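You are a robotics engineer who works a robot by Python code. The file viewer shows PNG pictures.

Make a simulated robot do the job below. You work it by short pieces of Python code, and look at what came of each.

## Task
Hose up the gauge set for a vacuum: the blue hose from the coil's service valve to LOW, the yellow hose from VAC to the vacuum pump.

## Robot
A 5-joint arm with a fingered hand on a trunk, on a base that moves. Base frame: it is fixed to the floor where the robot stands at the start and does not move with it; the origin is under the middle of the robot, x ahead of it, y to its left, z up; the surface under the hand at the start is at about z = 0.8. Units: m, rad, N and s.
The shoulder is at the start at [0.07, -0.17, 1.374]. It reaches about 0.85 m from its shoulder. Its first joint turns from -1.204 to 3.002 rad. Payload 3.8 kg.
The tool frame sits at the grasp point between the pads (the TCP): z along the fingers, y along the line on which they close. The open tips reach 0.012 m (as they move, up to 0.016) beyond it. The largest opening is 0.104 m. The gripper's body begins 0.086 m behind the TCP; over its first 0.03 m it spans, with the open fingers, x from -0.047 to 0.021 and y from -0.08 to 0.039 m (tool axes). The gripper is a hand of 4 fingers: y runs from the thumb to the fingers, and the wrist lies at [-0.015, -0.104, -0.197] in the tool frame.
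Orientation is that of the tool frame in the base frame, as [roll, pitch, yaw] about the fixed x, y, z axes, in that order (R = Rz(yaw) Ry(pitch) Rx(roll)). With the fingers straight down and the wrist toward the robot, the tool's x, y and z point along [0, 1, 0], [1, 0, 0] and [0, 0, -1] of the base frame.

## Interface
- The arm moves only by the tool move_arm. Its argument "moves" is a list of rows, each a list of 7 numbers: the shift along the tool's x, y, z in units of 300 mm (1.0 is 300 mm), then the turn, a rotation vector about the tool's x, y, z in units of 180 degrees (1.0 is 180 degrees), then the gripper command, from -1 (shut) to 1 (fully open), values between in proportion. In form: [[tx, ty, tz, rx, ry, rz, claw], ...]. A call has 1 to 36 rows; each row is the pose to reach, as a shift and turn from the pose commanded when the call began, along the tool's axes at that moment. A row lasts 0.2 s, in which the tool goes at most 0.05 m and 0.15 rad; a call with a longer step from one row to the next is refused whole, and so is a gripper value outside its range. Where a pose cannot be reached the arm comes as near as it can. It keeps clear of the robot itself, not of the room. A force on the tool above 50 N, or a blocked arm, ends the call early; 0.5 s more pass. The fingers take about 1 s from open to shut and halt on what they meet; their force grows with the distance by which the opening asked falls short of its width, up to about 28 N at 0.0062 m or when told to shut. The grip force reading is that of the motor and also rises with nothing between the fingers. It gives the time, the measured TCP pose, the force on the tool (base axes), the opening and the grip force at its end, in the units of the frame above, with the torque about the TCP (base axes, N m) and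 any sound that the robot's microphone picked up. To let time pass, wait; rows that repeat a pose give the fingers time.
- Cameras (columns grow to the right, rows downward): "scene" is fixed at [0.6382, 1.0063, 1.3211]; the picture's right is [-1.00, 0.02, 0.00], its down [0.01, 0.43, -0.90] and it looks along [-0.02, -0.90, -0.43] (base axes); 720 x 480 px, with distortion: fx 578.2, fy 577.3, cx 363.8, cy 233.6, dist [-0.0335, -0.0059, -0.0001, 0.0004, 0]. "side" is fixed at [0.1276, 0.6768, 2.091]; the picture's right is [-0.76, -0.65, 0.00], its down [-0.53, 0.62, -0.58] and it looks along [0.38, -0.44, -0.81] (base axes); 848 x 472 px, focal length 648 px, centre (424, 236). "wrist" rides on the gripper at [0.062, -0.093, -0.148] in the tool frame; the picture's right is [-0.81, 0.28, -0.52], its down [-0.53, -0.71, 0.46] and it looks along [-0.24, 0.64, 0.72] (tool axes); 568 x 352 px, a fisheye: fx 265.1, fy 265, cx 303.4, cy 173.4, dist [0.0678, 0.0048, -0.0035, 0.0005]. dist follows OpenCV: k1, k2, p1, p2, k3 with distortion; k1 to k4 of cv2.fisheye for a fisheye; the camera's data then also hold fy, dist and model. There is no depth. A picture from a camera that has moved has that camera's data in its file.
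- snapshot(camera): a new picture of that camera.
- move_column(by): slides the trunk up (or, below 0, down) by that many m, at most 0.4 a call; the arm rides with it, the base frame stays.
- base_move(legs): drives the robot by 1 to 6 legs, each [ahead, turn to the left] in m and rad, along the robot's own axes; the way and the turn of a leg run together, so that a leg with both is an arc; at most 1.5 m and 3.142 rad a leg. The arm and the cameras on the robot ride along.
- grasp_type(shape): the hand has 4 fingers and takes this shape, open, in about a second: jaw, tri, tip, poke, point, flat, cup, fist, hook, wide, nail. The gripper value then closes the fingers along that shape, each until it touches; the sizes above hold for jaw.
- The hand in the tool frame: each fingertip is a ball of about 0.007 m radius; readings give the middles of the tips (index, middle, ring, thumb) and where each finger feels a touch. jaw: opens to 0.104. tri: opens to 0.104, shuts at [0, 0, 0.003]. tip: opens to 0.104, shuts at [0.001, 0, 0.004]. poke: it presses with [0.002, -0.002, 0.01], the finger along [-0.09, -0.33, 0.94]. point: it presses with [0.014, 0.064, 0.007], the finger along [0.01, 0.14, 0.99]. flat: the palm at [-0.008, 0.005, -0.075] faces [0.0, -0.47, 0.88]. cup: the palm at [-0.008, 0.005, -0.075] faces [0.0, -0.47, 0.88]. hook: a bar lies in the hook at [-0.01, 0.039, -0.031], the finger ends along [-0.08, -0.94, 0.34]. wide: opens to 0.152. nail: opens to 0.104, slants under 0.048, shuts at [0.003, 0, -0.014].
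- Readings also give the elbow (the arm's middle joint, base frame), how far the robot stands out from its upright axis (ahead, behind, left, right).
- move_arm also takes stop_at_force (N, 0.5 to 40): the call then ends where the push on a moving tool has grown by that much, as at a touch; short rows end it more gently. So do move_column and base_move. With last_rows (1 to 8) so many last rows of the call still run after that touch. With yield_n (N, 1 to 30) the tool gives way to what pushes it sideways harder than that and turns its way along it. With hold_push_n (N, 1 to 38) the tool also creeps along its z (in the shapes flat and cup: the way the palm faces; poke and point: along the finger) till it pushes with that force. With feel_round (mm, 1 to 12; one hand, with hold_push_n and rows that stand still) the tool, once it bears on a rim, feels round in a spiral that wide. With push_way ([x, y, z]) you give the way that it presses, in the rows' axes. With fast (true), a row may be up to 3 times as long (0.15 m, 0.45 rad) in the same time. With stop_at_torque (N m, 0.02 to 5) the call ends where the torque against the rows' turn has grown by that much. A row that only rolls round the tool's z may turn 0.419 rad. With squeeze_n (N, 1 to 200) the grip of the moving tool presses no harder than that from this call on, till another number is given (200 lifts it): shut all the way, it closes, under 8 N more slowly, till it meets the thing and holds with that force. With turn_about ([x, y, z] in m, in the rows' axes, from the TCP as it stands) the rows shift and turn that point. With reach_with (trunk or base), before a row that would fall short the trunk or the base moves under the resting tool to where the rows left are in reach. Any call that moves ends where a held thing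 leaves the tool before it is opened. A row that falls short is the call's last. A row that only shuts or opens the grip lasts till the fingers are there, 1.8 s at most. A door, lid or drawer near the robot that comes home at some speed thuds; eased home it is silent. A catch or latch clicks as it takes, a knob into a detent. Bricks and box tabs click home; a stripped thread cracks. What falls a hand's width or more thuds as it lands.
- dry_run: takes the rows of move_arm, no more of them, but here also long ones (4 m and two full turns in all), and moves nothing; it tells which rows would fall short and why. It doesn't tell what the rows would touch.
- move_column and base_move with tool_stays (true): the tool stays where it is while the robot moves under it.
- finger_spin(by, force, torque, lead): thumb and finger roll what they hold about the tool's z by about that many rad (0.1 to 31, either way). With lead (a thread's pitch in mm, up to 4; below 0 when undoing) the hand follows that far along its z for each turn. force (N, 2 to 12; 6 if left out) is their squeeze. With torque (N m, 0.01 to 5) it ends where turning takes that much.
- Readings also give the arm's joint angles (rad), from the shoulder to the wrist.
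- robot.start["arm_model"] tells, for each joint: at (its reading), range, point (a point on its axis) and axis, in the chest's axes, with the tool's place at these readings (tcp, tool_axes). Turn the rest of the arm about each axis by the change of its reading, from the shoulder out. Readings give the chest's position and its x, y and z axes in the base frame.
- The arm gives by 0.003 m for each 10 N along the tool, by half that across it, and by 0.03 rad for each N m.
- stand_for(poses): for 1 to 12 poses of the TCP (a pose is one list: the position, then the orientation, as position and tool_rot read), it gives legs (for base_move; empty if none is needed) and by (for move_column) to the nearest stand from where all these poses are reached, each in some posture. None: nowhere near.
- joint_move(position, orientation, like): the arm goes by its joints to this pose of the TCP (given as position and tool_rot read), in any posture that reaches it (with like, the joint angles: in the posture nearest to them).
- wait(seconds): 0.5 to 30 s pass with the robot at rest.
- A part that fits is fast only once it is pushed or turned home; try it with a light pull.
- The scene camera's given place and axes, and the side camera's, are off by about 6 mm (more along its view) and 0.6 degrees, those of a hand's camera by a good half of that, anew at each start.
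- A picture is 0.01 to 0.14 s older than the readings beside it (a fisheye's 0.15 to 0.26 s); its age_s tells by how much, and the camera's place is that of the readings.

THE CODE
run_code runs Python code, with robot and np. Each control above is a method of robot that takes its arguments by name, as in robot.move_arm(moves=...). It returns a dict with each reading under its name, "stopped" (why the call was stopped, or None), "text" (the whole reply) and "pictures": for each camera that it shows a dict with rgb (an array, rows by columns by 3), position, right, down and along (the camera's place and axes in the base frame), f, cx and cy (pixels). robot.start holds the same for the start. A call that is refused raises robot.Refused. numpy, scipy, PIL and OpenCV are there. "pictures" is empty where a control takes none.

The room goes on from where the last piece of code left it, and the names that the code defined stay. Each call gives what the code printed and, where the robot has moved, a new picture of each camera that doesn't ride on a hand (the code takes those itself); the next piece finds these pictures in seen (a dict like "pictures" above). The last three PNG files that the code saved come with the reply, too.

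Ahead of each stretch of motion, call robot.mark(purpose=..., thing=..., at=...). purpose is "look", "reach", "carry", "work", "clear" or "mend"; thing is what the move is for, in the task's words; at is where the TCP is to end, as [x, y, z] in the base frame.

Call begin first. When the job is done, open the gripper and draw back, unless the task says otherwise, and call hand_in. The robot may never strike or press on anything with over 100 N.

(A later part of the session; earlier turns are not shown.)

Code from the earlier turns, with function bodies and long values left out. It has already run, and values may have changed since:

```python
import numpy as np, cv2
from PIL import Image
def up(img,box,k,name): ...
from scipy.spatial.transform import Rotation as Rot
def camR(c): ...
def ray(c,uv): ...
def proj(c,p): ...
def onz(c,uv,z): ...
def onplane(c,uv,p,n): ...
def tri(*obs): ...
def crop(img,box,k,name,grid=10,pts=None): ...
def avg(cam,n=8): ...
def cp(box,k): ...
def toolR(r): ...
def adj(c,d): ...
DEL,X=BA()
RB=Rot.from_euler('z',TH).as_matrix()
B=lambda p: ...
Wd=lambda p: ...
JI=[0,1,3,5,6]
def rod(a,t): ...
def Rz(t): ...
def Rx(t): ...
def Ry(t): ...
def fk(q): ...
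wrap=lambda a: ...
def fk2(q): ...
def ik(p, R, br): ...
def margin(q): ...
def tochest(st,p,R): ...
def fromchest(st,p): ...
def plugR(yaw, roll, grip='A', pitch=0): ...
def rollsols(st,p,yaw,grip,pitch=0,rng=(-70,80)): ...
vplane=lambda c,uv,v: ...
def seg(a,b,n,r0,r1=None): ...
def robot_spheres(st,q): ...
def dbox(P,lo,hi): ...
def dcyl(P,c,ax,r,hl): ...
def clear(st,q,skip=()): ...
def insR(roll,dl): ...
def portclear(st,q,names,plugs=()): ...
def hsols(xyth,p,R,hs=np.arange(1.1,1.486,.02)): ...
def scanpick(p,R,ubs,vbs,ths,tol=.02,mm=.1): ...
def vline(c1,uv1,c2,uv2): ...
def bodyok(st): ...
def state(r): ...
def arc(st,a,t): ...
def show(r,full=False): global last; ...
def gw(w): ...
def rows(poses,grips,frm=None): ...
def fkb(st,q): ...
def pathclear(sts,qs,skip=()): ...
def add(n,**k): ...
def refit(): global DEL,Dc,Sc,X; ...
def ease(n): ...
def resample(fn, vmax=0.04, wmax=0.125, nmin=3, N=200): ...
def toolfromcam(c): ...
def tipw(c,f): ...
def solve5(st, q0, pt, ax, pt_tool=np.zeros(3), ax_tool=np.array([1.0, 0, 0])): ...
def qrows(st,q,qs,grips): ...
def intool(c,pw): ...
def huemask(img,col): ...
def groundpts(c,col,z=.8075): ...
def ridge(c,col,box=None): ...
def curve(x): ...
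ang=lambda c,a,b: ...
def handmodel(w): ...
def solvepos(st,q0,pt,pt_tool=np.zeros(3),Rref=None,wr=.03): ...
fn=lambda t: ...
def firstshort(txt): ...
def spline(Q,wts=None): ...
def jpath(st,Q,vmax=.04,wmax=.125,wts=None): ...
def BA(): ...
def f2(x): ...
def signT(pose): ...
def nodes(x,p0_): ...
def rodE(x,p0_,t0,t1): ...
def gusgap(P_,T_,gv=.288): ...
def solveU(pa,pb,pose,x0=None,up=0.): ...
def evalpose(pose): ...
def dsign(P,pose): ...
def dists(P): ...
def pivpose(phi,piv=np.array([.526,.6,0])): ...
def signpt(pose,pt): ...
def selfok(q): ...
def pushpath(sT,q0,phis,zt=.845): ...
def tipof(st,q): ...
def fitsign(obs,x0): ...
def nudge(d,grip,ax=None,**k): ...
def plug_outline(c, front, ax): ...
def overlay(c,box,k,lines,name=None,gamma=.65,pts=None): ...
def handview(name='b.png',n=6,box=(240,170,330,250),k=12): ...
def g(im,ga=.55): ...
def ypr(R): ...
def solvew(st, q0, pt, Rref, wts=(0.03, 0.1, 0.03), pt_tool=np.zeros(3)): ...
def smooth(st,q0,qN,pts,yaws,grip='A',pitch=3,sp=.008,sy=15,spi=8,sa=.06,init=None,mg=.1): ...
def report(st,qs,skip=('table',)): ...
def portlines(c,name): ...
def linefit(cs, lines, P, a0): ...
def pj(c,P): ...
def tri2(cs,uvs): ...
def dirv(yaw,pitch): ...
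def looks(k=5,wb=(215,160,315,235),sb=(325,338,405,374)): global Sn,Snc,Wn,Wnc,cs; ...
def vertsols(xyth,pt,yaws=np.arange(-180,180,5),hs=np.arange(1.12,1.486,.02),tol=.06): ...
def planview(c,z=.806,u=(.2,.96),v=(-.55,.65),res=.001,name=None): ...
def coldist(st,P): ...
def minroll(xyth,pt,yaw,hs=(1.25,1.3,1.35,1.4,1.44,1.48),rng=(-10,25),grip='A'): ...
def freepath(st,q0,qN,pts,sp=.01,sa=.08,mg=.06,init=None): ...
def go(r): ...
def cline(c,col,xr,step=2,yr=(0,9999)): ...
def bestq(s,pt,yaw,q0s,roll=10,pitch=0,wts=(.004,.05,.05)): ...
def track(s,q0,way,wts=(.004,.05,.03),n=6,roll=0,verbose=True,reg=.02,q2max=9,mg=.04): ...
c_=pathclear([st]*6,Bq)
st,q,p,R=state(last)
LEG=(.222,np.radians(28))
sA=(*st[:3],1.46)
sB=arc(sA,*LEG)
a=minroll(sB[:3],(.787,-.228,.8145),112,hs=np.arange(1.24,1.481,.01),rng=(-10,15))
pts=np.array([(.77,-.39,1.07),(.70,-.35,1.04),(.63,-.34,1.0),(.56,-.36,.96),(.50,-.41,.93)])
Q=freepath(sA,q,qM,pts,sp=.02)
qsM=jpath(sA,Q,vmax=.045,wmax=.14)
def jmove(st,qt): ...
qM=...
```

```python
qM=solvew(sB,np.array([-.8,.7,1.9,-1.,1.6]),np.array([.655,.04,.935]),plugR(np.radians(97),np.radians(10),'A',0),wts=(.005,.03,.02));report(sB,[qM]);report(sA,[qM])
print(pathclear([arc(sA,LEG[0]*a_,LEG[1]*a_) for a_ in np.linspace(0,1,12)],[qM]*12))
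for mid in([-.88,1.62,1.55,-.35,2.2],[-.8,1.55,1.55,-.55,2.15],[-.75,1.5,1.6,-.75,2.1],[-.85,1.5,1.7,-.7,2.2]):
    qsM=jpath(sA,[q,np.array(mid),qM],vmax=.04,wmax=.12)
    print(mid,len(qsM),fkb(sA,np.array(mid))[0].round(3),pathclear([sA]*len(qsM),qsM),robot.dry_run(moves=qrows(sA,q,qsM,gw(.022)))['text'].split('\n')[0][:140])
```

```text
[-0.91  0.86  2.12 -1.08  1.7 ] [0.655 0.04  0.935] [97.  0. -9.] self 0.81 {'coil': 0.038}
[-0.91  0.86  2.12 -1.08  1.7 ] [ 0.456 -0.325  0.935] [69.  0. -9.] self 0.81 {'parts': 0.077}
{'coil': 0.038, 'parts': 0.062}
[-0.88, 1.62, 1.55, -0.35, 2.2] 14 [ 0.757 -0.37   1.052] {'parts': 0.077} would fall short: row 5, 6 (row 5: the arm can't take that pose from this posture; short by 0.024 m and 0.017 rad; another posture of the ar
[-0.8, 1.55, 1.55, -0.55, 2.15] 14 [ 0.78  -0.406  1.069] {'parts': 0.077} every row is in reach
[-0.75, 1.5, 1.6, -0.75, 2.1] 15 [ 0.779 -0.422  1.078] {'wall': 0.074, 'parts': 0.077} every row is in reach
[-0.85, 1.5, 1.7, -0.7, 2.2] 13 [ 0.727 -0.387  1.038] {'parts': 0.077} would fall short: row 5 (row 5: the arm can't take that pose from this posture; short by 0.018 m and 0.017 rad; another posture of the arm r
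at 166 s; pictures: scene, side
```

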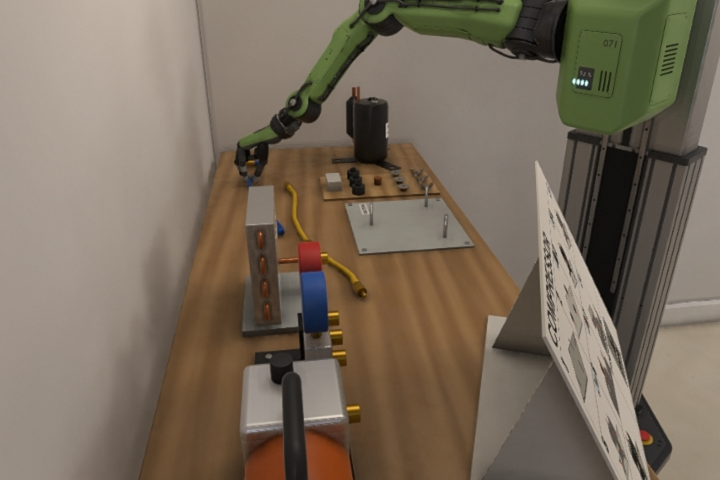

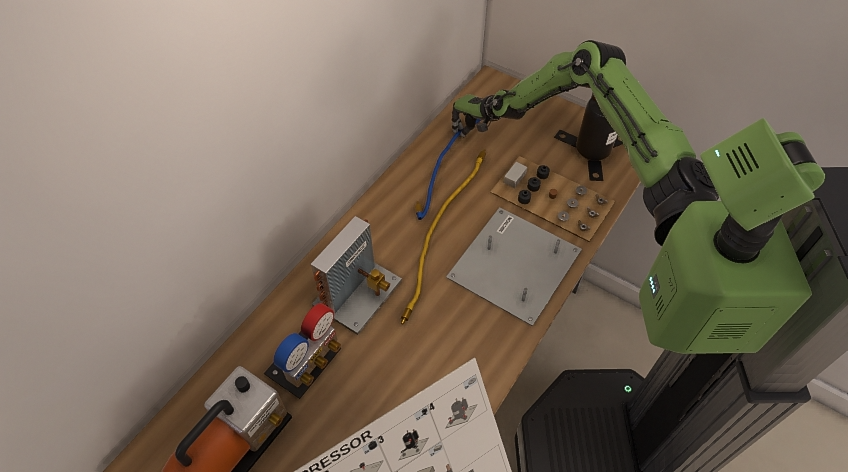

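```python
st,q,p,R=state(last)
robot.mark(purpose='clear',thing='blue hose',at=[float(x) for x in Wd([p[0],p[1],1.09])])
st,q,p,R=go(robot.move_arm(moves=[[0,0,0,0,0,0,gw(.024)]]))
st,q,p,R=go(robot.move_column(by=float(1.46-st[3])))
D52=avg('side',3);D52c=adj(D52,DEL['D']);planview(D52c,u=(.55,.96),v=(-.75,.15),res=.0007,name='a.png')
robot.mark(purpose='mend',thing='blue hose, close behind its plug',at=[float(x) for x in Wd([.787,-.228,.8145])])
qsM=jpath(st,[q,np.array([-.78,1.53,1.57,-.62,2.13]),qM],vmax=.04,wmax=.12);mv=qrows(st,q,qsM,gw(.024))
d=robot.dry_run(moves=mv)['text'];assert d.startswith('every'),d
st,q,p,R=go(robot.move_arm(moves=mv));assert abs(q-qM).max()<.06
c_=pathclear([arc(st,LEG[0]*a_,LEG[1]*a_) for a_ in np.linspace(0,1,12)],[q]*12);print(c_);assert min(c_.values())>.025
st,q,p,R=go(robot.base_move(legs=[[float(LEG[0]),float(LEG[1])]]))
D53=avg('side',5);D53c=adj(D53,DEL['D']);planview(D53c,u=(.55,.96),v=(-.75,.15),res=.0007,name='b.png')
```

```text
t 166.9 stopped None | base [ 0.0826 -0.1159] hd 34.9 h 1.1937 q [-1.098  1.854  1.234 -0.26   2.599]
  tcp [ 0.8353 -0.4496  0.8232] x [0.252  0.9657 0.062 ] y [ 0.9463 -0.2593  0.193 ] F [-0.0314  0.6075  0.3   ] M [0.0122 0.0187 0.    ] w 0.0259 gf 0.0
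   mean force: [-0.18, 0.26, -0.29]
   fingertips: [[0.0085, 0.0201, 0.0045], [-0.0087, 0.0203, 0.0042], [-0.0249, -0.0072, -0.0556], [-0.0002, -0.0195, 0.0032]]
   joints allow a turn about the tool's z of: [0.0, 0.0]
   stops so far: 1
t 170.5 stopped None | base [ 0.0838 -0.1159] hd 34.9 h 1.4583 q [-1.096  1.852  1.234 -0.26   2.597]
  tcp [ 0.8353 -0.4491  1.0894] x [0.251  0.9659 0.063 ] y [ 0.9463 -0.2586  0.194 ] F [-0.8175 -0.1082  0.6   ] M [ 0.    0.   -0.01] w 0.0259 gf 0.1
   fingertips: [[0.0092, 0.0186, 0.0043], [-0.0093, 0.019, 0.0035], [-0.0249, -0.0072, -0.0556], [-0.0002, -0.0195, 0.0032]]
   stops so far: 1
t 171.5 stopped None | base [ 0.0837 -0.1162] hd 34.9 h 1.4610 q [-0.934  1.724  1.408 -0.461  2.382]
  tcp [ 0.8183 -0.4318  1.092 ] x [0.2347 0.9707 0.052 ] y [ 0.9312 -0.2399  0.2746] F [ 0.3861 -0.1446  0.1   ] M [ 0.0309  0.0065 -0.01  ] w 0.0259 gf 0.1
   fingertips: [[0.0092, 0.0186, 0.0043], [-0.0093, 0.019, 0.0035], [-0.0249, -0.0072, -0.0556], [-0.0002, -0.0195, 0.0032]]
   out of reach, approached as far as the arm can: row 2 (row 2: the arm can't take that pose from this posture; short by 0.009 m and 0.017 rad)
   joints allow a turn about the tool's z of: [0.0, -0.349]
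   stops so far: 1
Traceback (most recent call last):
  File "code140", line 10, in <module>
    st,q,p,R=go(robot.move_arm(moves=mv));assert abs(q-qM).max()<.06
                                                 ^^^^^^^^^^^^^^^^^^^
AssertionError
at 172 s; pictures: scene, side, a.png
```

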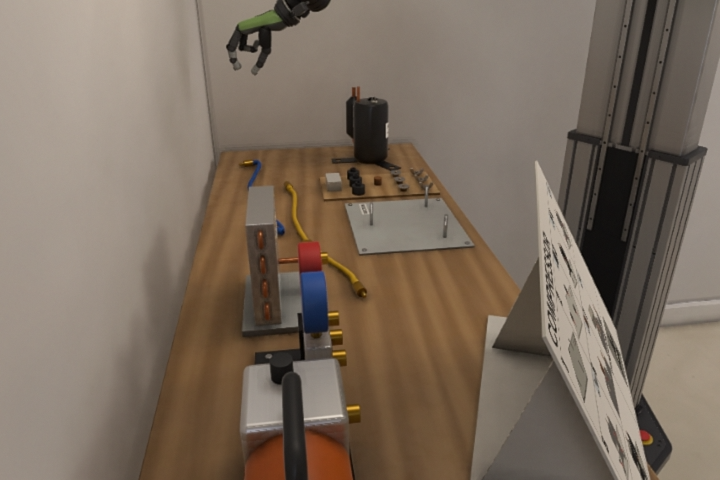

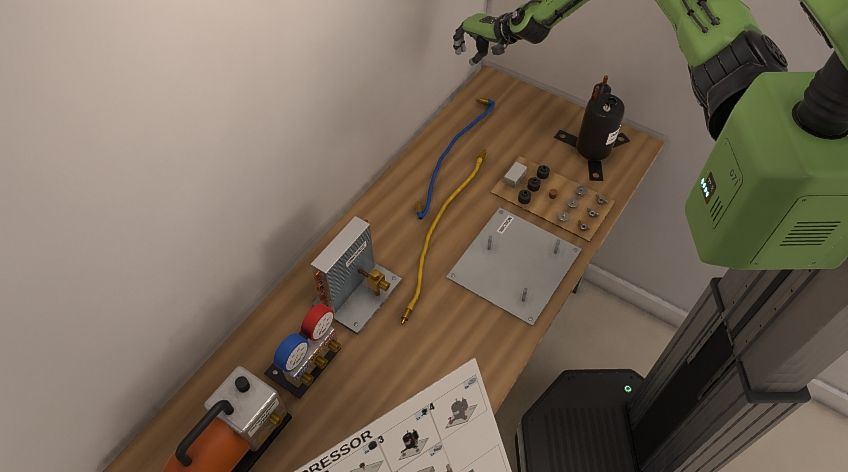

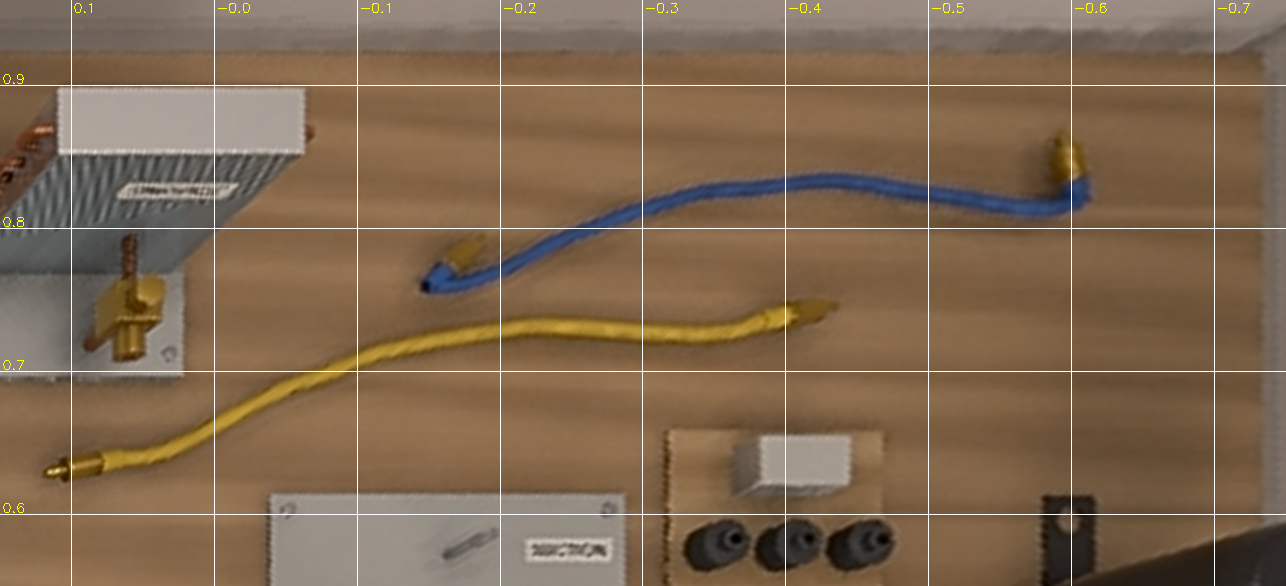

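```python
st,q,p,R=state(last)
report(st,list(np.linspace(q,qM,9)),skip=())
qs2=jpath(st,[q,np.array([-.78,1.53,1.6,-.68,2.13]),qM],vmax=.025,wmax=.07);print(len(qs2),robot.dry_run(moves=qrows(st,q,qs2,gw(.024)))['text'])
```

```text
[-0.93  1.72  1.41 -0.46  2.38] [ 0.818 -0.433  1.094] [76.  3. 16.] self 1.68 {}
[-0.93  1.62  1.5  -0.54  2.3 ] [ 0.771 -0.44   1.055] [75.  2. 13.] self 1.57 {}
[-0.93  1.51  1.59 -0.62  2.21] [ 0.722 -0.439  1.021] [73.  1. 10.] self 1.46 {}
[-0.93  1.4   1.67 -0.69  2.13] [ 0.673 -0.432  0.992] [72.  0.  7.] self 1.35 {'comp': 0.059}
[-0.92  1.29  1.76 -0.77  2.04] [ 0.624 -0.419  0.969] [71. -0.  4.] self 1.24 {'comp': 0.058}
[-0.92  1.18  1.85 -0.85  1.96] [ 0.578 -0.4    0.952] [70. -0.  0.] self 1.14 {'comp': 0.074}
[-0.92  1.08  1.94 -0.93  1.87] [ 0.534 -0.378  0.941] [70. -1. -3.] self 1.03 {}
[-0.91  0.97  2.03 -1.01  1.78] [ 0.494 -0.353  0.935] [69. -0. -6.] self 0.92 {}
[-0.91  0.86  2.12 -1.08  1.7 ] [ 0.457 -0.326  0.936] [69.  0. -9.] self 0.81 {'parts': 0.078}
19 every row is in reach
fingertips at the last pose, as now bent (base frame): [[0.509, -0.268, 0.93], [0.504, -0.285, 0.929], [0.485, -0.297, 0.993], [0.469, -0.267, 0.937]]
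at 172 s; pictures: scene, side
```

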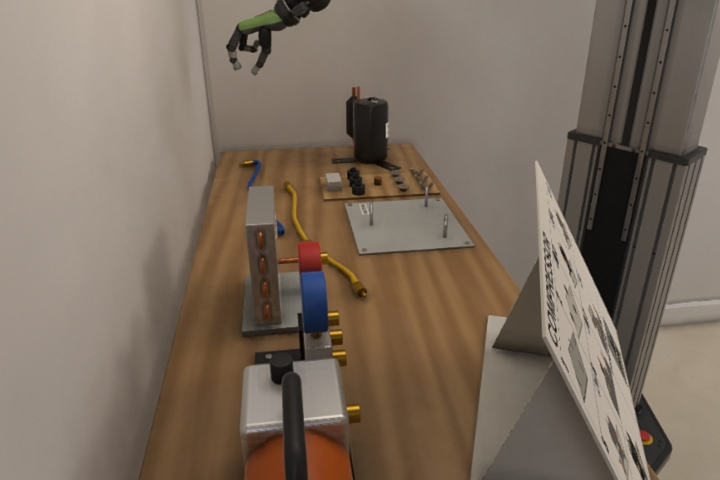

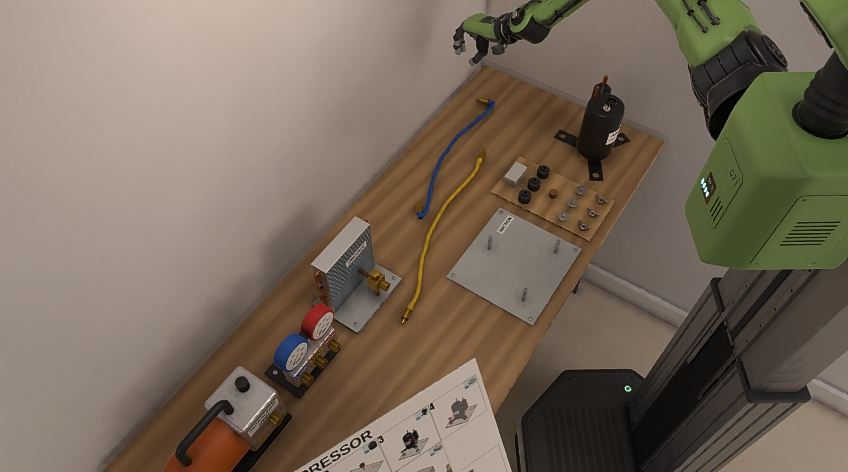

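```python
st,q,p,R=go(jmove(st,qM));assert abs(q-qM).max()<.08
c_=pathclear([arc(st,LEG[0]*a_,LEG[1]*a_) for a_ in np.linspace(0,1,12)],[q]*12);print(c_);assert min(c_.values())>.025
st,q,p,R=go(robot.base_move(legs=[[float(LEG[0]),float(LEG[1])]]))
D53=avg('side',5);D53c=adj(D53,DEL['D']);planview(D53c,u=(.55,.96),v=(-.75,.15),res=.0007,name='b.png')
```

```text
t 173.9 stopped None | base [ 0.084  -0.1161] hd 34.9 h 1.4595 q [-0.918  0.871  2.122 -1.082  1.712]
  tcp [ 0.456  -0.3263  0.936 ] x [0.3581 0.9337 0.001 ] y [ 0.9223 -0.3536 -0.156 ] F [ 0.5282 -0.6641 -0.4   ] M [-0.0287  0.0133  0.01  ] w 0.0259 gf 0.0
   fingertips: [[0.0092, 0.0186, 0.0043], [-0.0093, 0.019, 0.0035], [-0.0249, -0.0072, -0.0556], [-0.0002, -0.0195, 0.0032]]
   stops so far: 1
{'coil': 0.038, 'parts': 0.063}
t 175.9 stopped None | base [0.2304 0.0496] hd 62.9 h 1.4579 q [-0.92   0.869  2.124 -1.082  1.712]
  tcp [0.6563 0.0399 0.9362] x [-0.1234  0.9923  0.003 ] y [ 0.9798  0.1224 -0.1579] F [0.4201 0.1534 0.    ] M [ 0.0431  0.0253 -0.02  ] w 0.0259 gf 0.0
   fingertips: [[0.0077, 0.0188, 0.0037], [-0.0093, 0.019, 0.0035], [-0.0249, -0.0072, -0.0556], [-0.0002, -0.0195, 0.0032]]
   stops so far: 1
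at 176 s; pictures: scene, side, b.png
```

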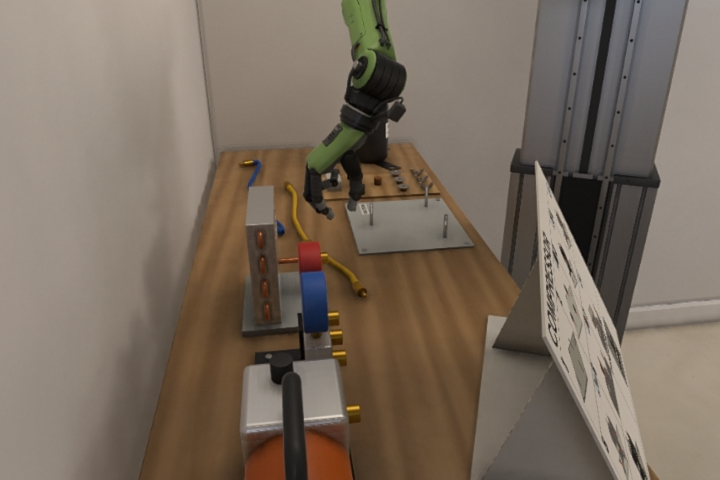

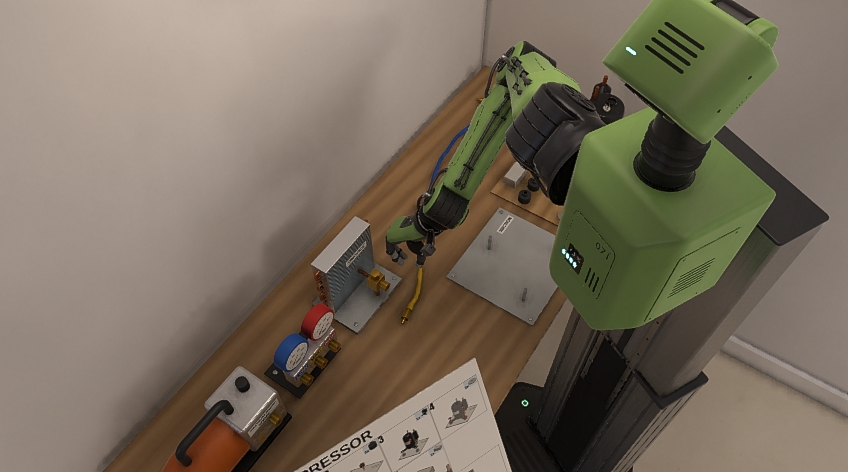

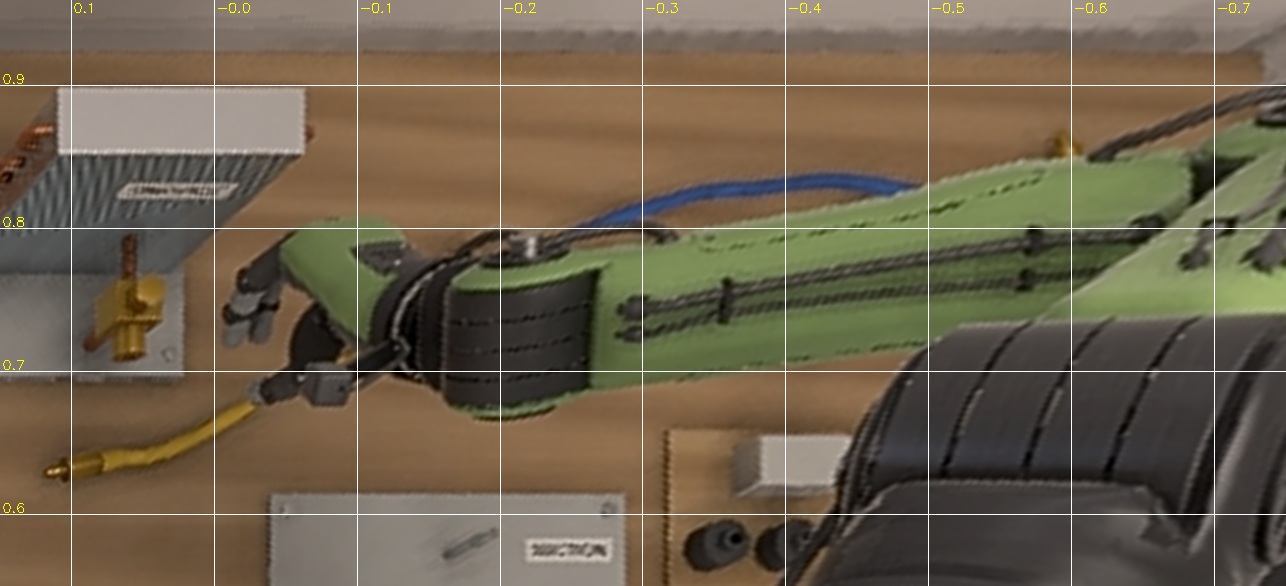

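```python
st,q,p,R=state(last)
G=groundpts(D52c,'blue',.807);G=G[(G[:,0]>.74)&(G[:,1]<-.195)&(G[:,1]>-.3)]
for v_ in np.arange(-.2,-.29,-.02): m=abs(G[:,1]-v_)<.004;print(round(v_,3),G[m,0].mean().round(4))
for h in(1.38,1.40,1.42,1.44,1.458):
    s=(*st[:3],h);x=solvew(s,np.array([-.8,.85,.9,.2,1.4]),np.array([.783,-.226,.8145]),plugR(np.radians(113),0),wts=(.03,.06,.03));print(h,end=' ');report(s,[x])
print('arm-only from h=1.458')
Bq=track(st,q,[(.72,-.12,.90,105,0),(.783,-.226,.86,113,0),(.783,-.226,.8145,113,0),(.80,-.2,.885,100,0),(.82,-.15,.885,90,0),(.82,-.2,.82,90,0)],wts=(.03,.06,.03),n=4,reg=.01)
```

```text
-0.2 0.7709
-0.22 0.7822
-0.24 0.791
-0.26 0.7997
-0.28 0.8067
1.38 [-1.12  1.04  1.07  0.25  1.66] [ 0.783 -0.226  0.814] [115.   1. -15.] self 0.99 {}
1.4 [-1.01  0.95  0.99  0.27  1.55] [ 0.783 -0.226  0.814] [115.   1. -11.] self 0.90 {}
1.42 [-0.9   0.87  0.88  0.31  1.44] [ 0.783 -0.226  0.814] [115.   1.  -8.] self 0.83 {}
1.44 [-0.79  0.8   0.74  0.38  1.34] [ 0.783 -0.226  0.814] [115.   1.  -5.] self 0.76 {}
1.458 [-0.66  0.74  0.56  0.48  1.25] [ 0.783 -0.226  0.814] [114.   1.  -3.] self 0.70 {}
arm-only from h=1.458
[-1.11  1.06  1.96 -0.87  1.95] [ 0.689 -0.04   0.917] [ 96.  -3. -11.] self 1.01 {'coil': 0.05}
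[-1.11  1.01  1.8  -0.9   2.  ] [ 0.72 -0.12  0.9 ] [ 86. -11.  -6.] self 0.96 {}
[-1.11  1.01  1.54 -0.6   1.91] [ 0.752 -0.173  0.879] [ 92. -11.  -9.] self 0.96 {}
[-0.95  0.9   0.93  0.28  1.49] [ 0.783 -0.226  0.86 ] [114.   1. -10.] self 0.86 {}
[-0.82  0.82  0.78  0.36  1.37] [ 0.783 -0.226  0.837] [115.   1.  -6.] self 0.78 {}
[-0.67  0.74  0.57  0.47  1.26] [ 0.783 -0.226  0.814] [114.   1.  -3.] self 0.70 {}
[-0.9   0.89  0.95  0.17  1.56] [ 0.792 -0.213  0.85 ] [108.   1.  -8.] self 0.84 {}
[-1.09  1.05  1.19 -0.04  1.9 ] [ 0.8   -0.2    0.885] [ 99.  -1. -12.] self 1.00 {}
[-1.07  1.06  1.28 -0.2   1.99] [ 0.81  -0.175  0.885] [93. -1. -9.] self 1.01 {'wall': 0.079}
[-1.02  1.06  1.34 -0.34  2.04] [ 0.82  -0.15   0.885] [88. -1. -6.] self 1.01 {'wall': 0.072}
[-0.88  0.92  1.13 -0.21  1.85] [ 0.82  -0.175  0.852] [89. -0. -5.] self 0.87 {'wall': 0.072}
[-0.71  0.8   0.86 -0.03  1.68] [ 0.82 -0.2   0.82] [90. -0. -4.] self 0.76 {'wall': 0.073}
at 176 s; pictures: none, as the robot has not moved
```

```python
st,q,p,R=state(last)
qH=track(st,q,[(.72,-.12,.90,105,0),(.785,-.226,.85,113,0)],wts=(.03,.06,.03),n=4,reg=.01,verbose=False)[-1]
Q=freepath(st,q,qH,np.array([(.685,-.03,.92),(.72,-.10,.90),(.755,-.17,.875)]),sp=.015,mg=.05)
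qs=jpath(st,Q,vmax=.04,wmax=.12);report(st,qs,skip=());mv=qrows(st,q,qs,gw(.024));d=robot.dry_run(moves=mv)['text'];assert d.startswith('every'),d
st,q,p,R=go(robot.move_arm(moves=mv))
_=avg('wrist',2);W54=avg('wrist',5);W54c=adj(W54,DEL['W'])
Lw=cline(W54c,'blue',(215,300),6,(200,290))
for uv in Lw: P=B(onz(W54c,uv,.807));print(uv,P.round(4),(R.T@(P-p)).round(4))
crop(g(W54['rgb'],.7),(150,150,380,310),5,'a.png',20)
```

```text
[-0.94  0.89  2.09 -1.02  1.7 ] [0.662 0.028 0.927] [99. -1. -9.] self 0.84 {'coil': 0.039}
[-0.99  0.93  1.99 -0.89  1.67] [0.674 0.002 0.912] [104.  -2. -10.] self 0.89 {'coil': 0.037}
[-1.04  0.98  1.88 -0.73  1.64] [ 0.688 -0.029  0.898] [109.  -3. -12.] self 0.93 {'coil': 0.04}
[-1.07  1.    1.76 -0.57  1.61] [ 0.704 -0.06   0.886] [113.  -4. -13.] self 0.95 {'coil': 0.051, 'table': 0.068}
[-1.08  1.01  1.63 -0.42  1.58] [ 0.721 -0.092  0.876] [115.  -4. -13.] self 0.96 {'coil': 0.074, 'table': 0.058}
[-1.07  1.    1.49 -0.27  1.55] [ 0.738 -0.123  0.868] [116.  -4. -13.] self 0.95 {'table': 0.051}
[-1.05  0.97  1.33 -0.11  1.52] [ 0.755 -0.156  0.861] [117.  -3. -13.] self 0.92 {'table': 0.044}
[-0.99  0.93  1.14  0.07  1.49] [ 0.772 -0.188  0.856] [116.  -2. -11.] self 0.88 {'table': 0.04}
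[-0.92  0.89  0.95  0.24  1.45] [ 0.783 -0.215  0.852] [115.   0.  -9.] self 0.84 {'table': 0.036}
[-0.89  0.87  0.86  0.31  1.44] [ 0.785 -0.226  0.85 ] [114.   1.  -8.] self 0.82 {'table': 0.035}
t 178.5 stopped None | base [0.2298 0.0513] hd 62.9 h 1.4595 q [-0.888  0.862  0.862  0.311  1.435]
  tcp [ 0.7854 -0.2236  0.8507] x [-0.4121  0.9111  0.013 ] y [ 0.9015  0.4097 -0.1391] F [0.2553 0.4741 0.    ] M [-0.0187  0.0122  0.05  ] w 0.0259 gf 0.1
   fingertips: [[0.0089, 0.0183, 0.0034], [-0.0093, 0.019, 0.0035], [-0.0249, -0.0072, -0.0556], [-0.0002, -0.0195, 0.0032]]
   joints allow a turn about the tool's z of: [0.0, 0.0]
   stops so far: 1
[221. 203.] [ 0.7618 -0.1811  0.807 ] [0.0479 0.0022 0.0445]
[227. 205.] [ 0.765  -0.1852  0.807 ] [0.0428 0.0034 0.0442]
[233. 207.] [ 0.7682 -0.1893  0.807 ] [0.0377 0.0046 0.044 ]
[239.  211.5] [ 0.7701 -0.1952  0.807 ] [0.0315 0.0039 0.044 ]
[245. 215.] [ 0.7725 -0.2005  0.807 ] [0.0258 0.0039 0.0439]
[251.  218.5] [ 0.775  -0.2058  0.807 ] [0.0199 0.0039 0.0438]
[257. 222.] [ 0.7774 -0.2112  0.807 ] [0.014  0.0039 0.0438]
[263.  224.5] [ 0.7804 -0.2159  0.807 ] [0.0085 0.0046 0.0436]
[269.  227.5] [ 0.7831 -0.2211  0.807 ] [0.0026 0.005  0.0435]
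[275.  228.5] [ 0.787 -0.225  0.807] [-0.0025  0.0069  0.0431]
at 178 s; pictures: scene, side, a.png
```

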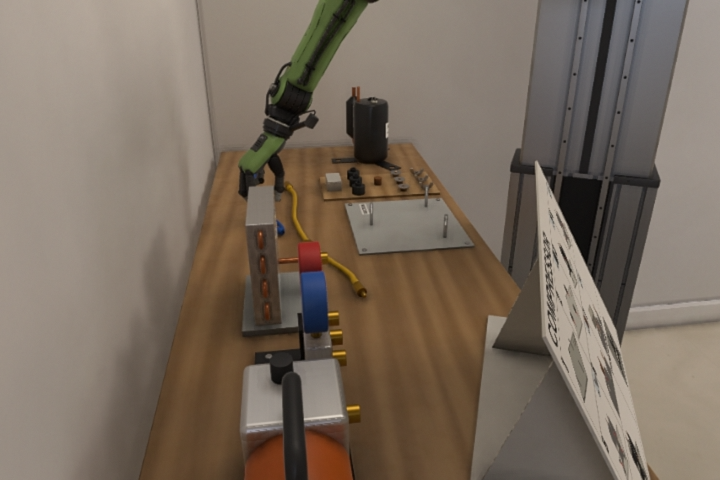

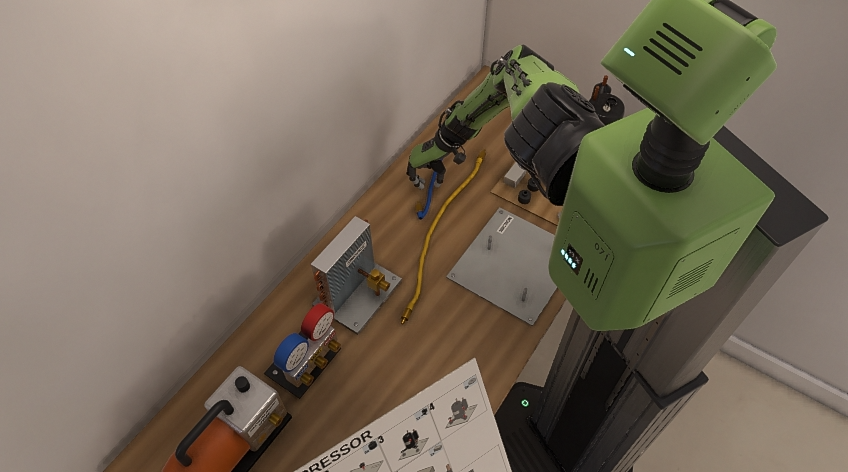

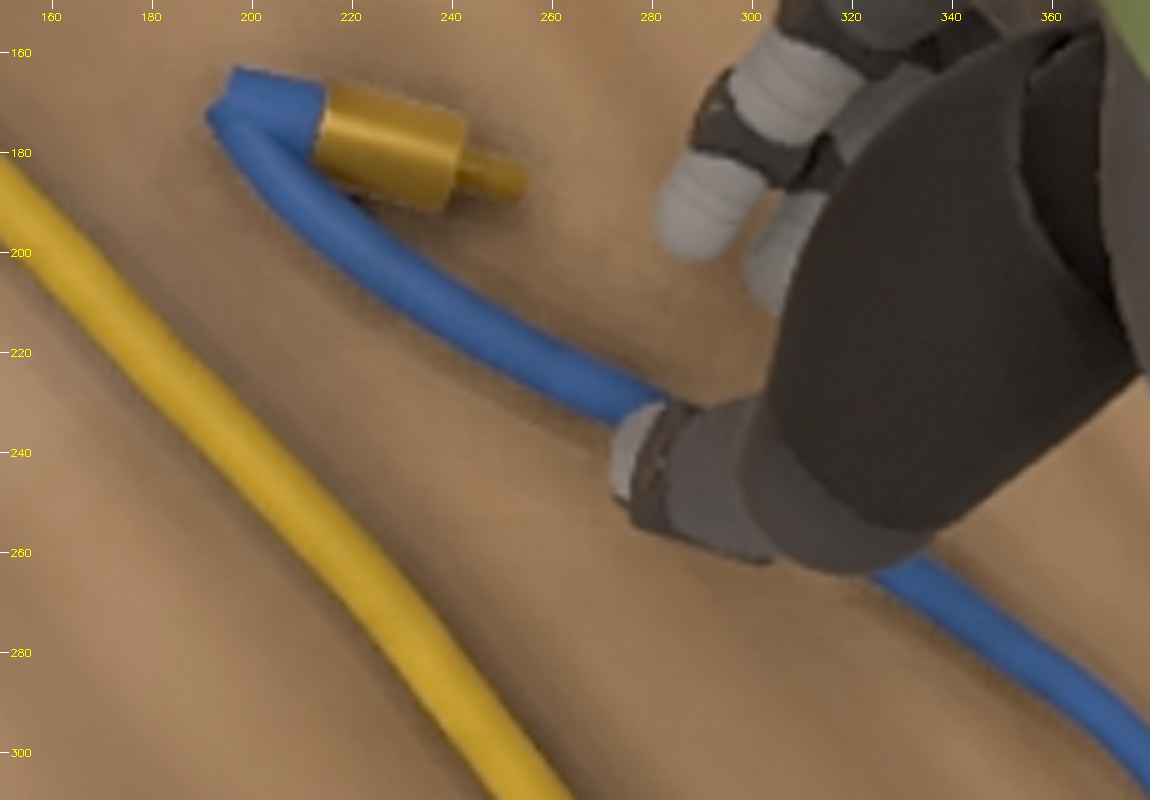

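```python
st,q,p,R=state(last);pm,Rm=fkb(st,q)
Bq=track(st,q,[(pm[0]-.001,pm[1],.810,114,0)],wts=(.03,.08,.03),n=4,reg=.005,verbose=False);report(st,Bq[-1:])
r=robot.move_arm(moves=qrows(st,q,Bq,gw(.024)),stop_at_force=2.5);st,q,p,R=show(r);assert p[2]<.818
st,q,p,R=go(robot.move_arm(moves=[[0,0,0,0,0,0,-1]]*2,squeeze_n=15))
assert last['gripper_force']>8
Bq=track(st,q,[(.795,-.21,.855,112,0),(.825,-.172,.878,107,0)],wts=(.02,.08,.05),n=4,reg=.005)
st,q,p,R=go(robot.move_arm(moves=qrows(st,q,Bq[1::2],-1)))
_=avg('wrist',2);W55=avg('wrist',2);W55c=adj(W55,DEL['W']);D55=avg('side',2);D55c=adj(D55,DEL['D'])
a=crop(g(W55['rgb'],.7),(140,120,320,260),5,None,20);b=crop(g(D55['rgb'],.7),(350,170,440,240),10,None)
Image.fromarray(np.hstack([a,b])).save('a.png')
```

```text
[-0.6   0.72  0.46  0.53  1.2 ] [ 0.782 -0.225  0.81 ] [115.   0.  -1.] self 0.68 {}
t 180.4 stopped None | base [0.2297 0.0514] hd 62.9 h 1.4595 q [-0.607  0.724  0.469  0.536  1.208]
  tcp [ 0.7851 -0.2229  0.8125] x [-0.4221  0.9065  0.007 ] y [ 0.9063  0.4221 -0.0216] F [ 0.0428 -0.5081  0.8   ] M [-0.0111 -0.0088 -0.03  ] w 0.0259 gf 0.2
   fingertips: [[0.008, 0.0185, 0.0046], [-0.0093, 0.019, 0.0035], [-0.0249, -0.0072, -0.0556], [-0.0002, -0.0195, 0.0032]]
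   touch: [[0.0083, 0.0201, 0.0114], -, -, -]
   joints allow a turn about the tool's z of: [0.0, 0.0]
   stops so far: 1
t 181.9 stopped None | base [0.2292 0.0528] hd 62.9 h 1.4598 q [-0.604  0.726  0.466  0.536  1.204]
  tcp [ 0.7878 -0.2225  0.8136] x [-0.4248  0.9053  0.006 ] y [ 0.9051  0.4248 -0.0196] F [3.7894 0.5747 8.1   ] M [-0.1064 -0.1388  0.04  ] w 0.0001 gf 10.7
   mean force: [1.53, 0.58, 4.29]
   fingertips: [[0.0104, 0.0029, 0.0043], [-0.0076, 0.0046, 0.0054], [-0.0249, -0.0072, -0.0556], [-0.0004, -0.019, 0.0045]]
   touch: [-, [-0.0113, 0.0035, 0.0134], -, -]
   joints allow a turn about the tool's z of: [0.0, 0.0]
   stops so far: 1
[-0.78  0.81  0.75  0.35  1.36] [ 0.791 -0.216  0.834] [114.   0.  -5.] self 0.77 {}
[-0.9   0.89  0.92  0.23  1.49] [ 0.795 -0.21   0.855] [112.   0.  -8.] self 0.84 {}
[-0.93  0.95  1.02  0.13  1.59] [ 0.81  -0.191  0.866] [110.   0.  -8.] self 0.90 {'wall': 0.079}
[-0.96  1.    1.09  0.05  1.69] [ 0.825 -0.172  0.878] [107.   0.  -8.] self 0.96 {'wall': 0.064}
t 183.7 stopped None | base [0.2294 0.0526] hd 62.9 h 1.4598 q [-0.963  1.007  1.1    0.047  1.698]
  tcp [ 0.8236 -0.1729  0.8782] x [-0.2934  0.956   0.004 ] y [ 0.9465  0.2911 -0.1391] F [-0.1107 -0.088  -1.1   ] M [ 0.042   0.0153 -0.01  ] w 0.0005 gf 14.9
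   fingertips: [[0.009, 0.0047, 0.0048], [-0.0098, 0.0067, 0.0045], [-0.0248, -0.0053, -0.0648], [-0.0001, -0.0154, 0.0043]]
   joints allow a turn about the tool's z of: [0.175, 0.0]
   stops so far: 1
at 184 s; pictures: scene, side, a.png
```

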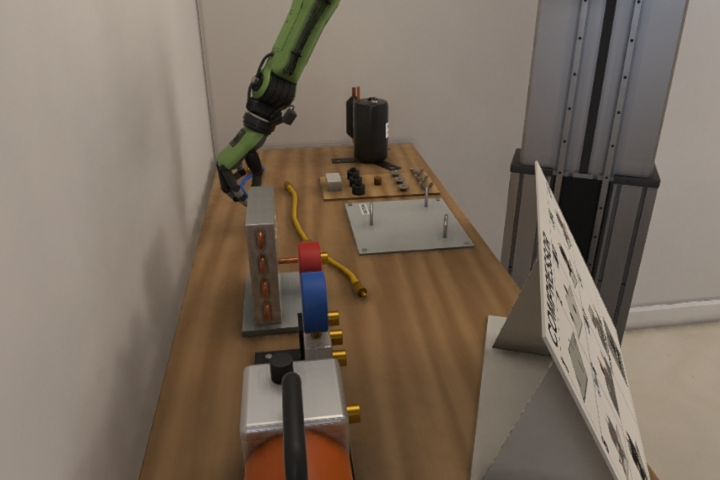

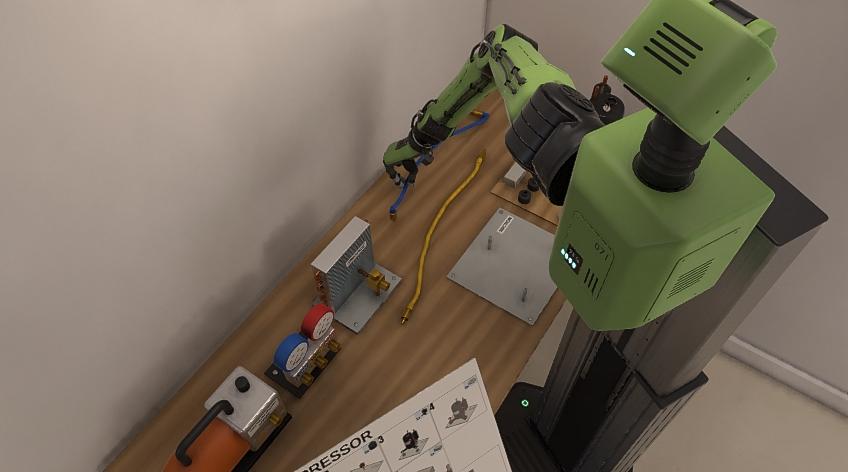

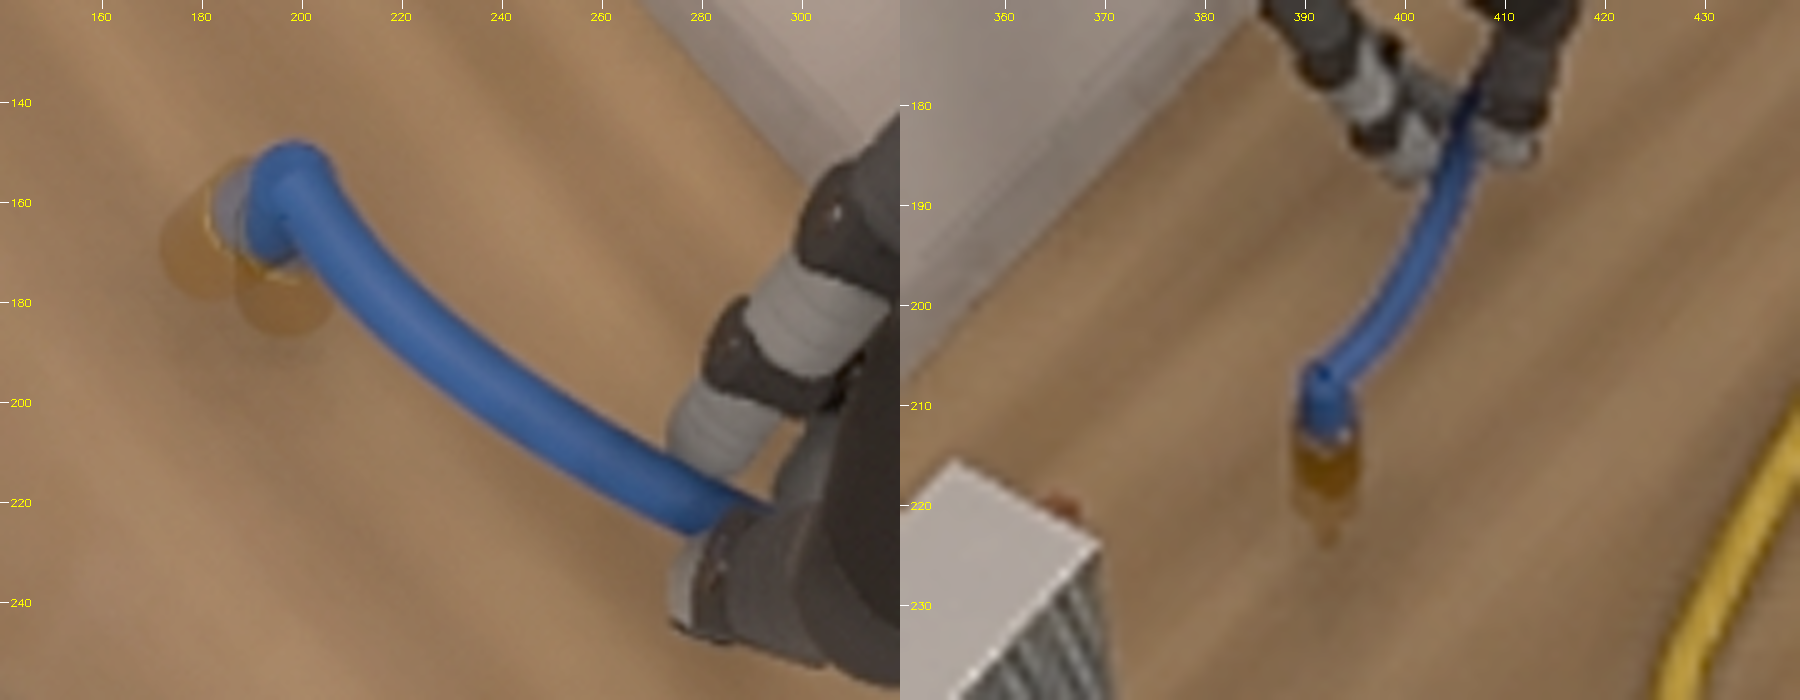

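```python
st,q,p,R=state(last);pm,Rm=fkb(st,q)
Fp,e=tri2([D55c,W55c],[(391.7,207.5),(198,154.5)]);print('F pivot',Fp,e,Fp-p)
dz=Fp[2]-p[2];zt=.802+.0523-dz;print('touch at TCP z',zt)
dv=-dirv(85,0)
way=[np.r_[pm[:2]+dv[:2]*s_,z_,107,0] for s_,z_ in((0,zt-.003),(.025,zt-.009),(.045,zt-.018),(.062,zt-.027),(.068,max(zt-.04,.822)))]
Bq=track(st,q,way,wts=(.02,.08,.05),n=2,reg=.005)
st,q,p,R=go(robot.move_arm(moves=qrows(st,q,Bq[1::2],-1)))
_=avg('wrist',2);W56=avg('wrist',3);W56c=adj(W56,DEL['W']);D56=avg('side',3);D56c=adj(D56,DEL['D'])
a=crop(g(W56['rgb'],.7),(120,100,320,260),5,None,20);b=crop(g(D56['rgb'],.7),(360,160,450,240),10,None)
Image.fromarray(np.hstack([a,b])).save('a.png')
```

```text
F pivot [ 0.8046 -0.0934  0.8732] [-0.2  -0.15 -0.05  0.05] [-0.019   0.0795 -0.005 ]
touch at TCP z 0.8593138670816058
[-0.85  0.92  1.    0.08  1.57] [ 0.824 -0.173  0.856] [107.   0.  -5.] self 0.87 {'wall': 0.067}
[-0.81  0.88  0.87  0.18  1.53] [ 0.821 -0.197  0.85 ] [107.   0.  -5.] self 0.84 {'wall': 0.07}
[-0.74  0.83  0.72  0.29  1.46] [ 0.82  -0.217  0.841] [107.   0.  -4.] self 0.79 {'wall': 0.072}
[-0.63  0.78  0.51  0.43  1.37] [ 0.818 -0.234  0.832] [107.   0.  -1.] self 0.75 {'wall': 0.075}
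[-0.47  0.73  0.25  0.57  1.27] [ 0.818 -0.24   0.822] [106.  -1.   1.] self 0.70 {'wall': 0.077}
t 189.7 stopped None | base [0.2297 0.0528] hd 62.9 h 1.4599 q [-0.456  0.728  0.23   0.576  1.26 ]
  tcp [ 0.8175 -0.2376  0.8185] x [-0.278   0.9605 -0.011 ] y [0.9601 0.2782 0.0276] F [-0.3207 -0.1648 -0.5   ] M [ 0.0508  0.0043 -0.03  ] w 0.0003 gf 14.9
   fingertips: [[0.009, 0.0048, 0.0041], [-0.0098, 0.0067, 0.0045], [-0.0248, -0.0053, -0.0648], [-0.0001, -0.0154, 0.0043]]
   joints allow a turn about the tool's z of: [0.0, 0.0]
   stops so far: 1
at 190 s; pictures: scene, side, a.png
```

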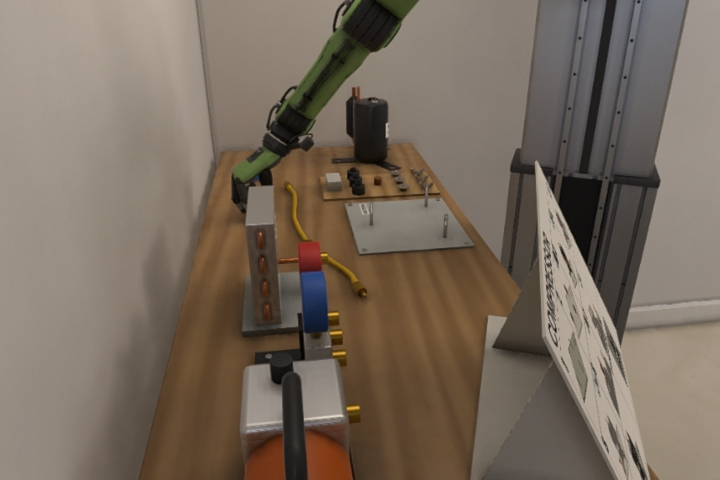

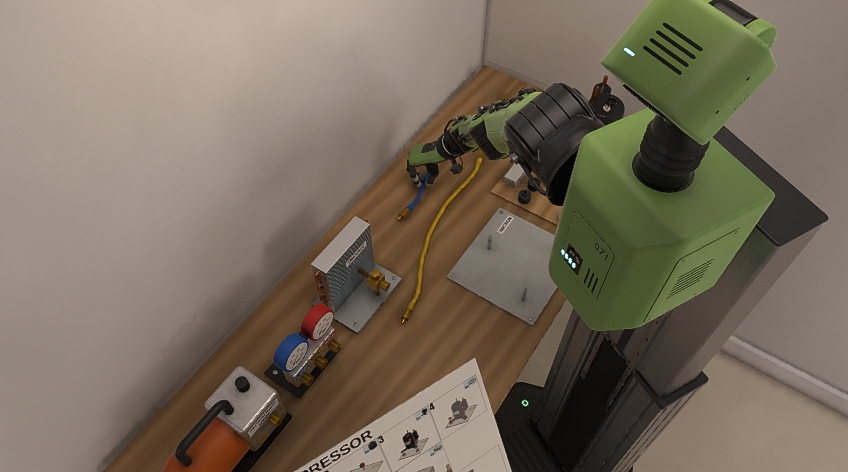

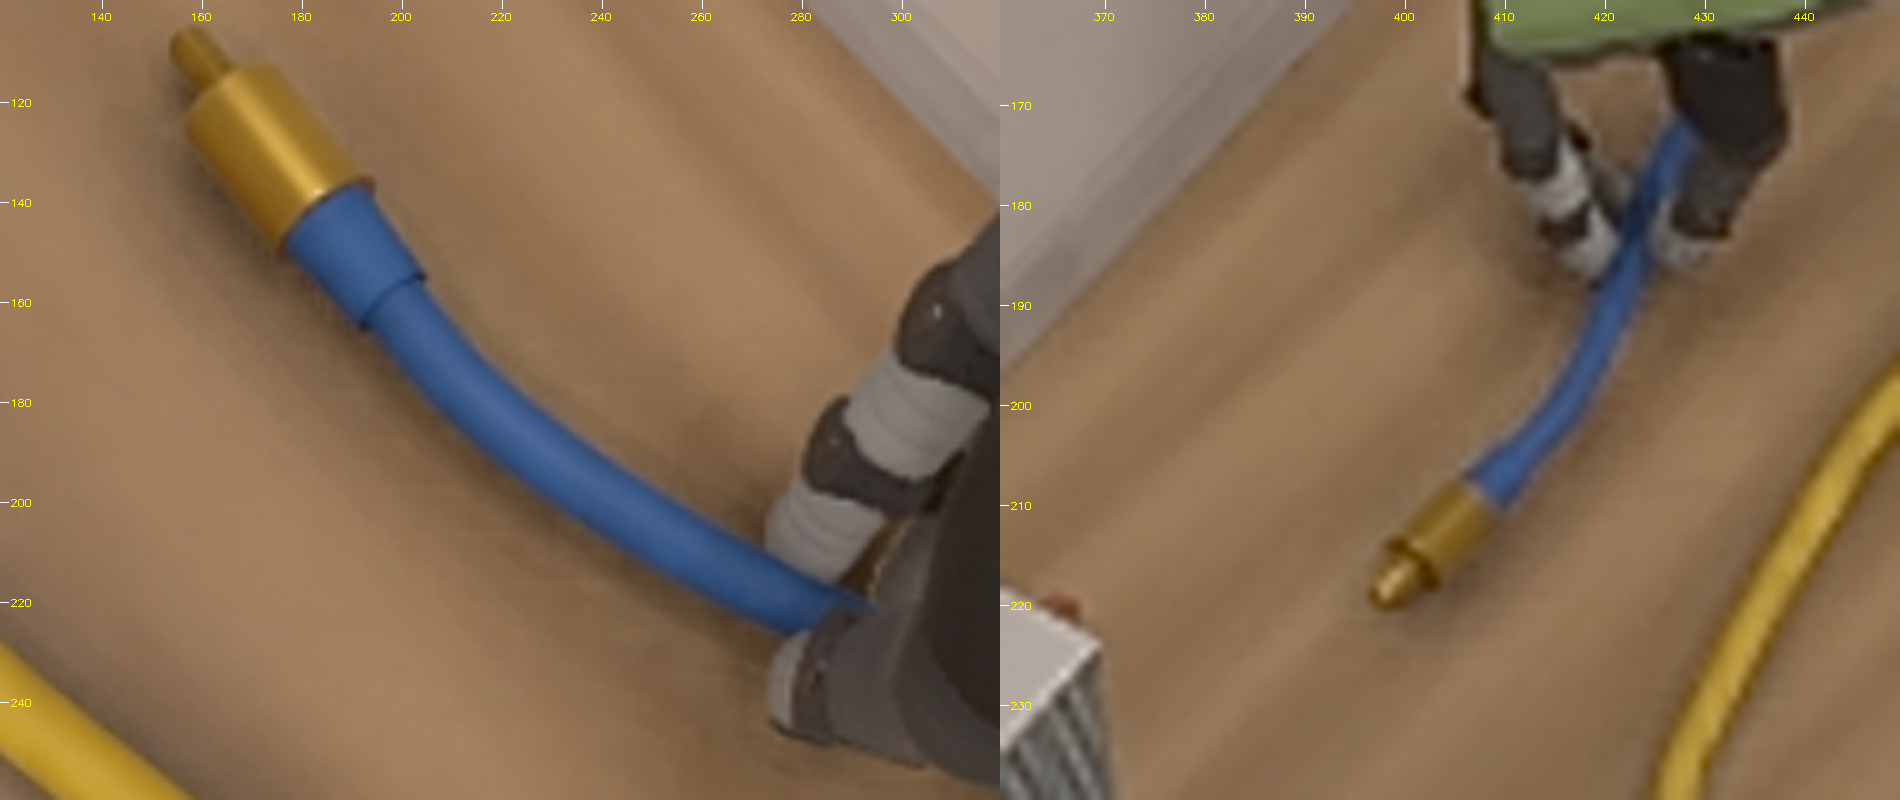

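```python
st,q,p,R=state(last);pm,Rm=fkb(st,q)
fr=B(onz(W56c,(166,118),.8108));rr=B(onz(W56c,(184.5,142),.8108));print(fr,rr,np.degrees(np.arctan2(*(fr-rr)[1::-1])))
robot.mark(purpose='reach',thing='blue hose plug',at=[float(x) for x in Wd([fr[0],fr[1]-.016,.8135])])
Bq=track(st,q,[(pm[0]-.002,pm[1]+.015,.845,104,0),(fr[0]-.002,fr[1]-.016,.856,86,4)],wts=(.02,.08,.05),n=4,reg=.005)
mv=qrows(st,q,[q]+Bq[1::2],gw(.026))
st,q,p,R=go(robot.move_arm(moves=mv))
st,q,p,R=go(robot.grasp_type(shape='jaw'))
_=avg('wrist',2);W57=avg('wrist',6);W57c=adj(W57,DEL['W']);D57=avg('side',4);D57c=adj(D57,DEL['D'])
crop(g(W57['rgb'],.7),(220,150,350,280),9,'a.png')
```

```text
[ 0.8026 -0.1217  0.8108] [ 0.8007 -0.1455  0.8108] 85.55250729389189
[-0.68  0.8   0.61  0.34  1.43] [ 0.815 -0.231  0.832] [105.  -0.  -3.] self 0.76 {'wall': 0.077}
[-0.79  0.85  0.78  0.24  1.54] [ 0.814 -0.223  0.845] [104.   0.  -5.] self 0.81 {'wall': 0.076}
[-0.88  0.9   1.06 -0.04  1.77] [ 0.807 -0.181  0.85 ] [95.  2. -7.] self 0.85 {}
[-0.91  0.92  1.26 -0.28  1.96] [ 0.801 -0.138  0.856] [86.  4. -7.] self 0.88 {}
Traceback (most recent call last):
  File "code147", line 7, in <module>
    st,q,p,R=go(robot.move_arm(moves=mv))
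                ~~~~~~~~~~~~~~^^^^^^^^^^
Refused: row 4 steps farther than a row can; nothing moved
at 190 s; pictures: scene, side
```

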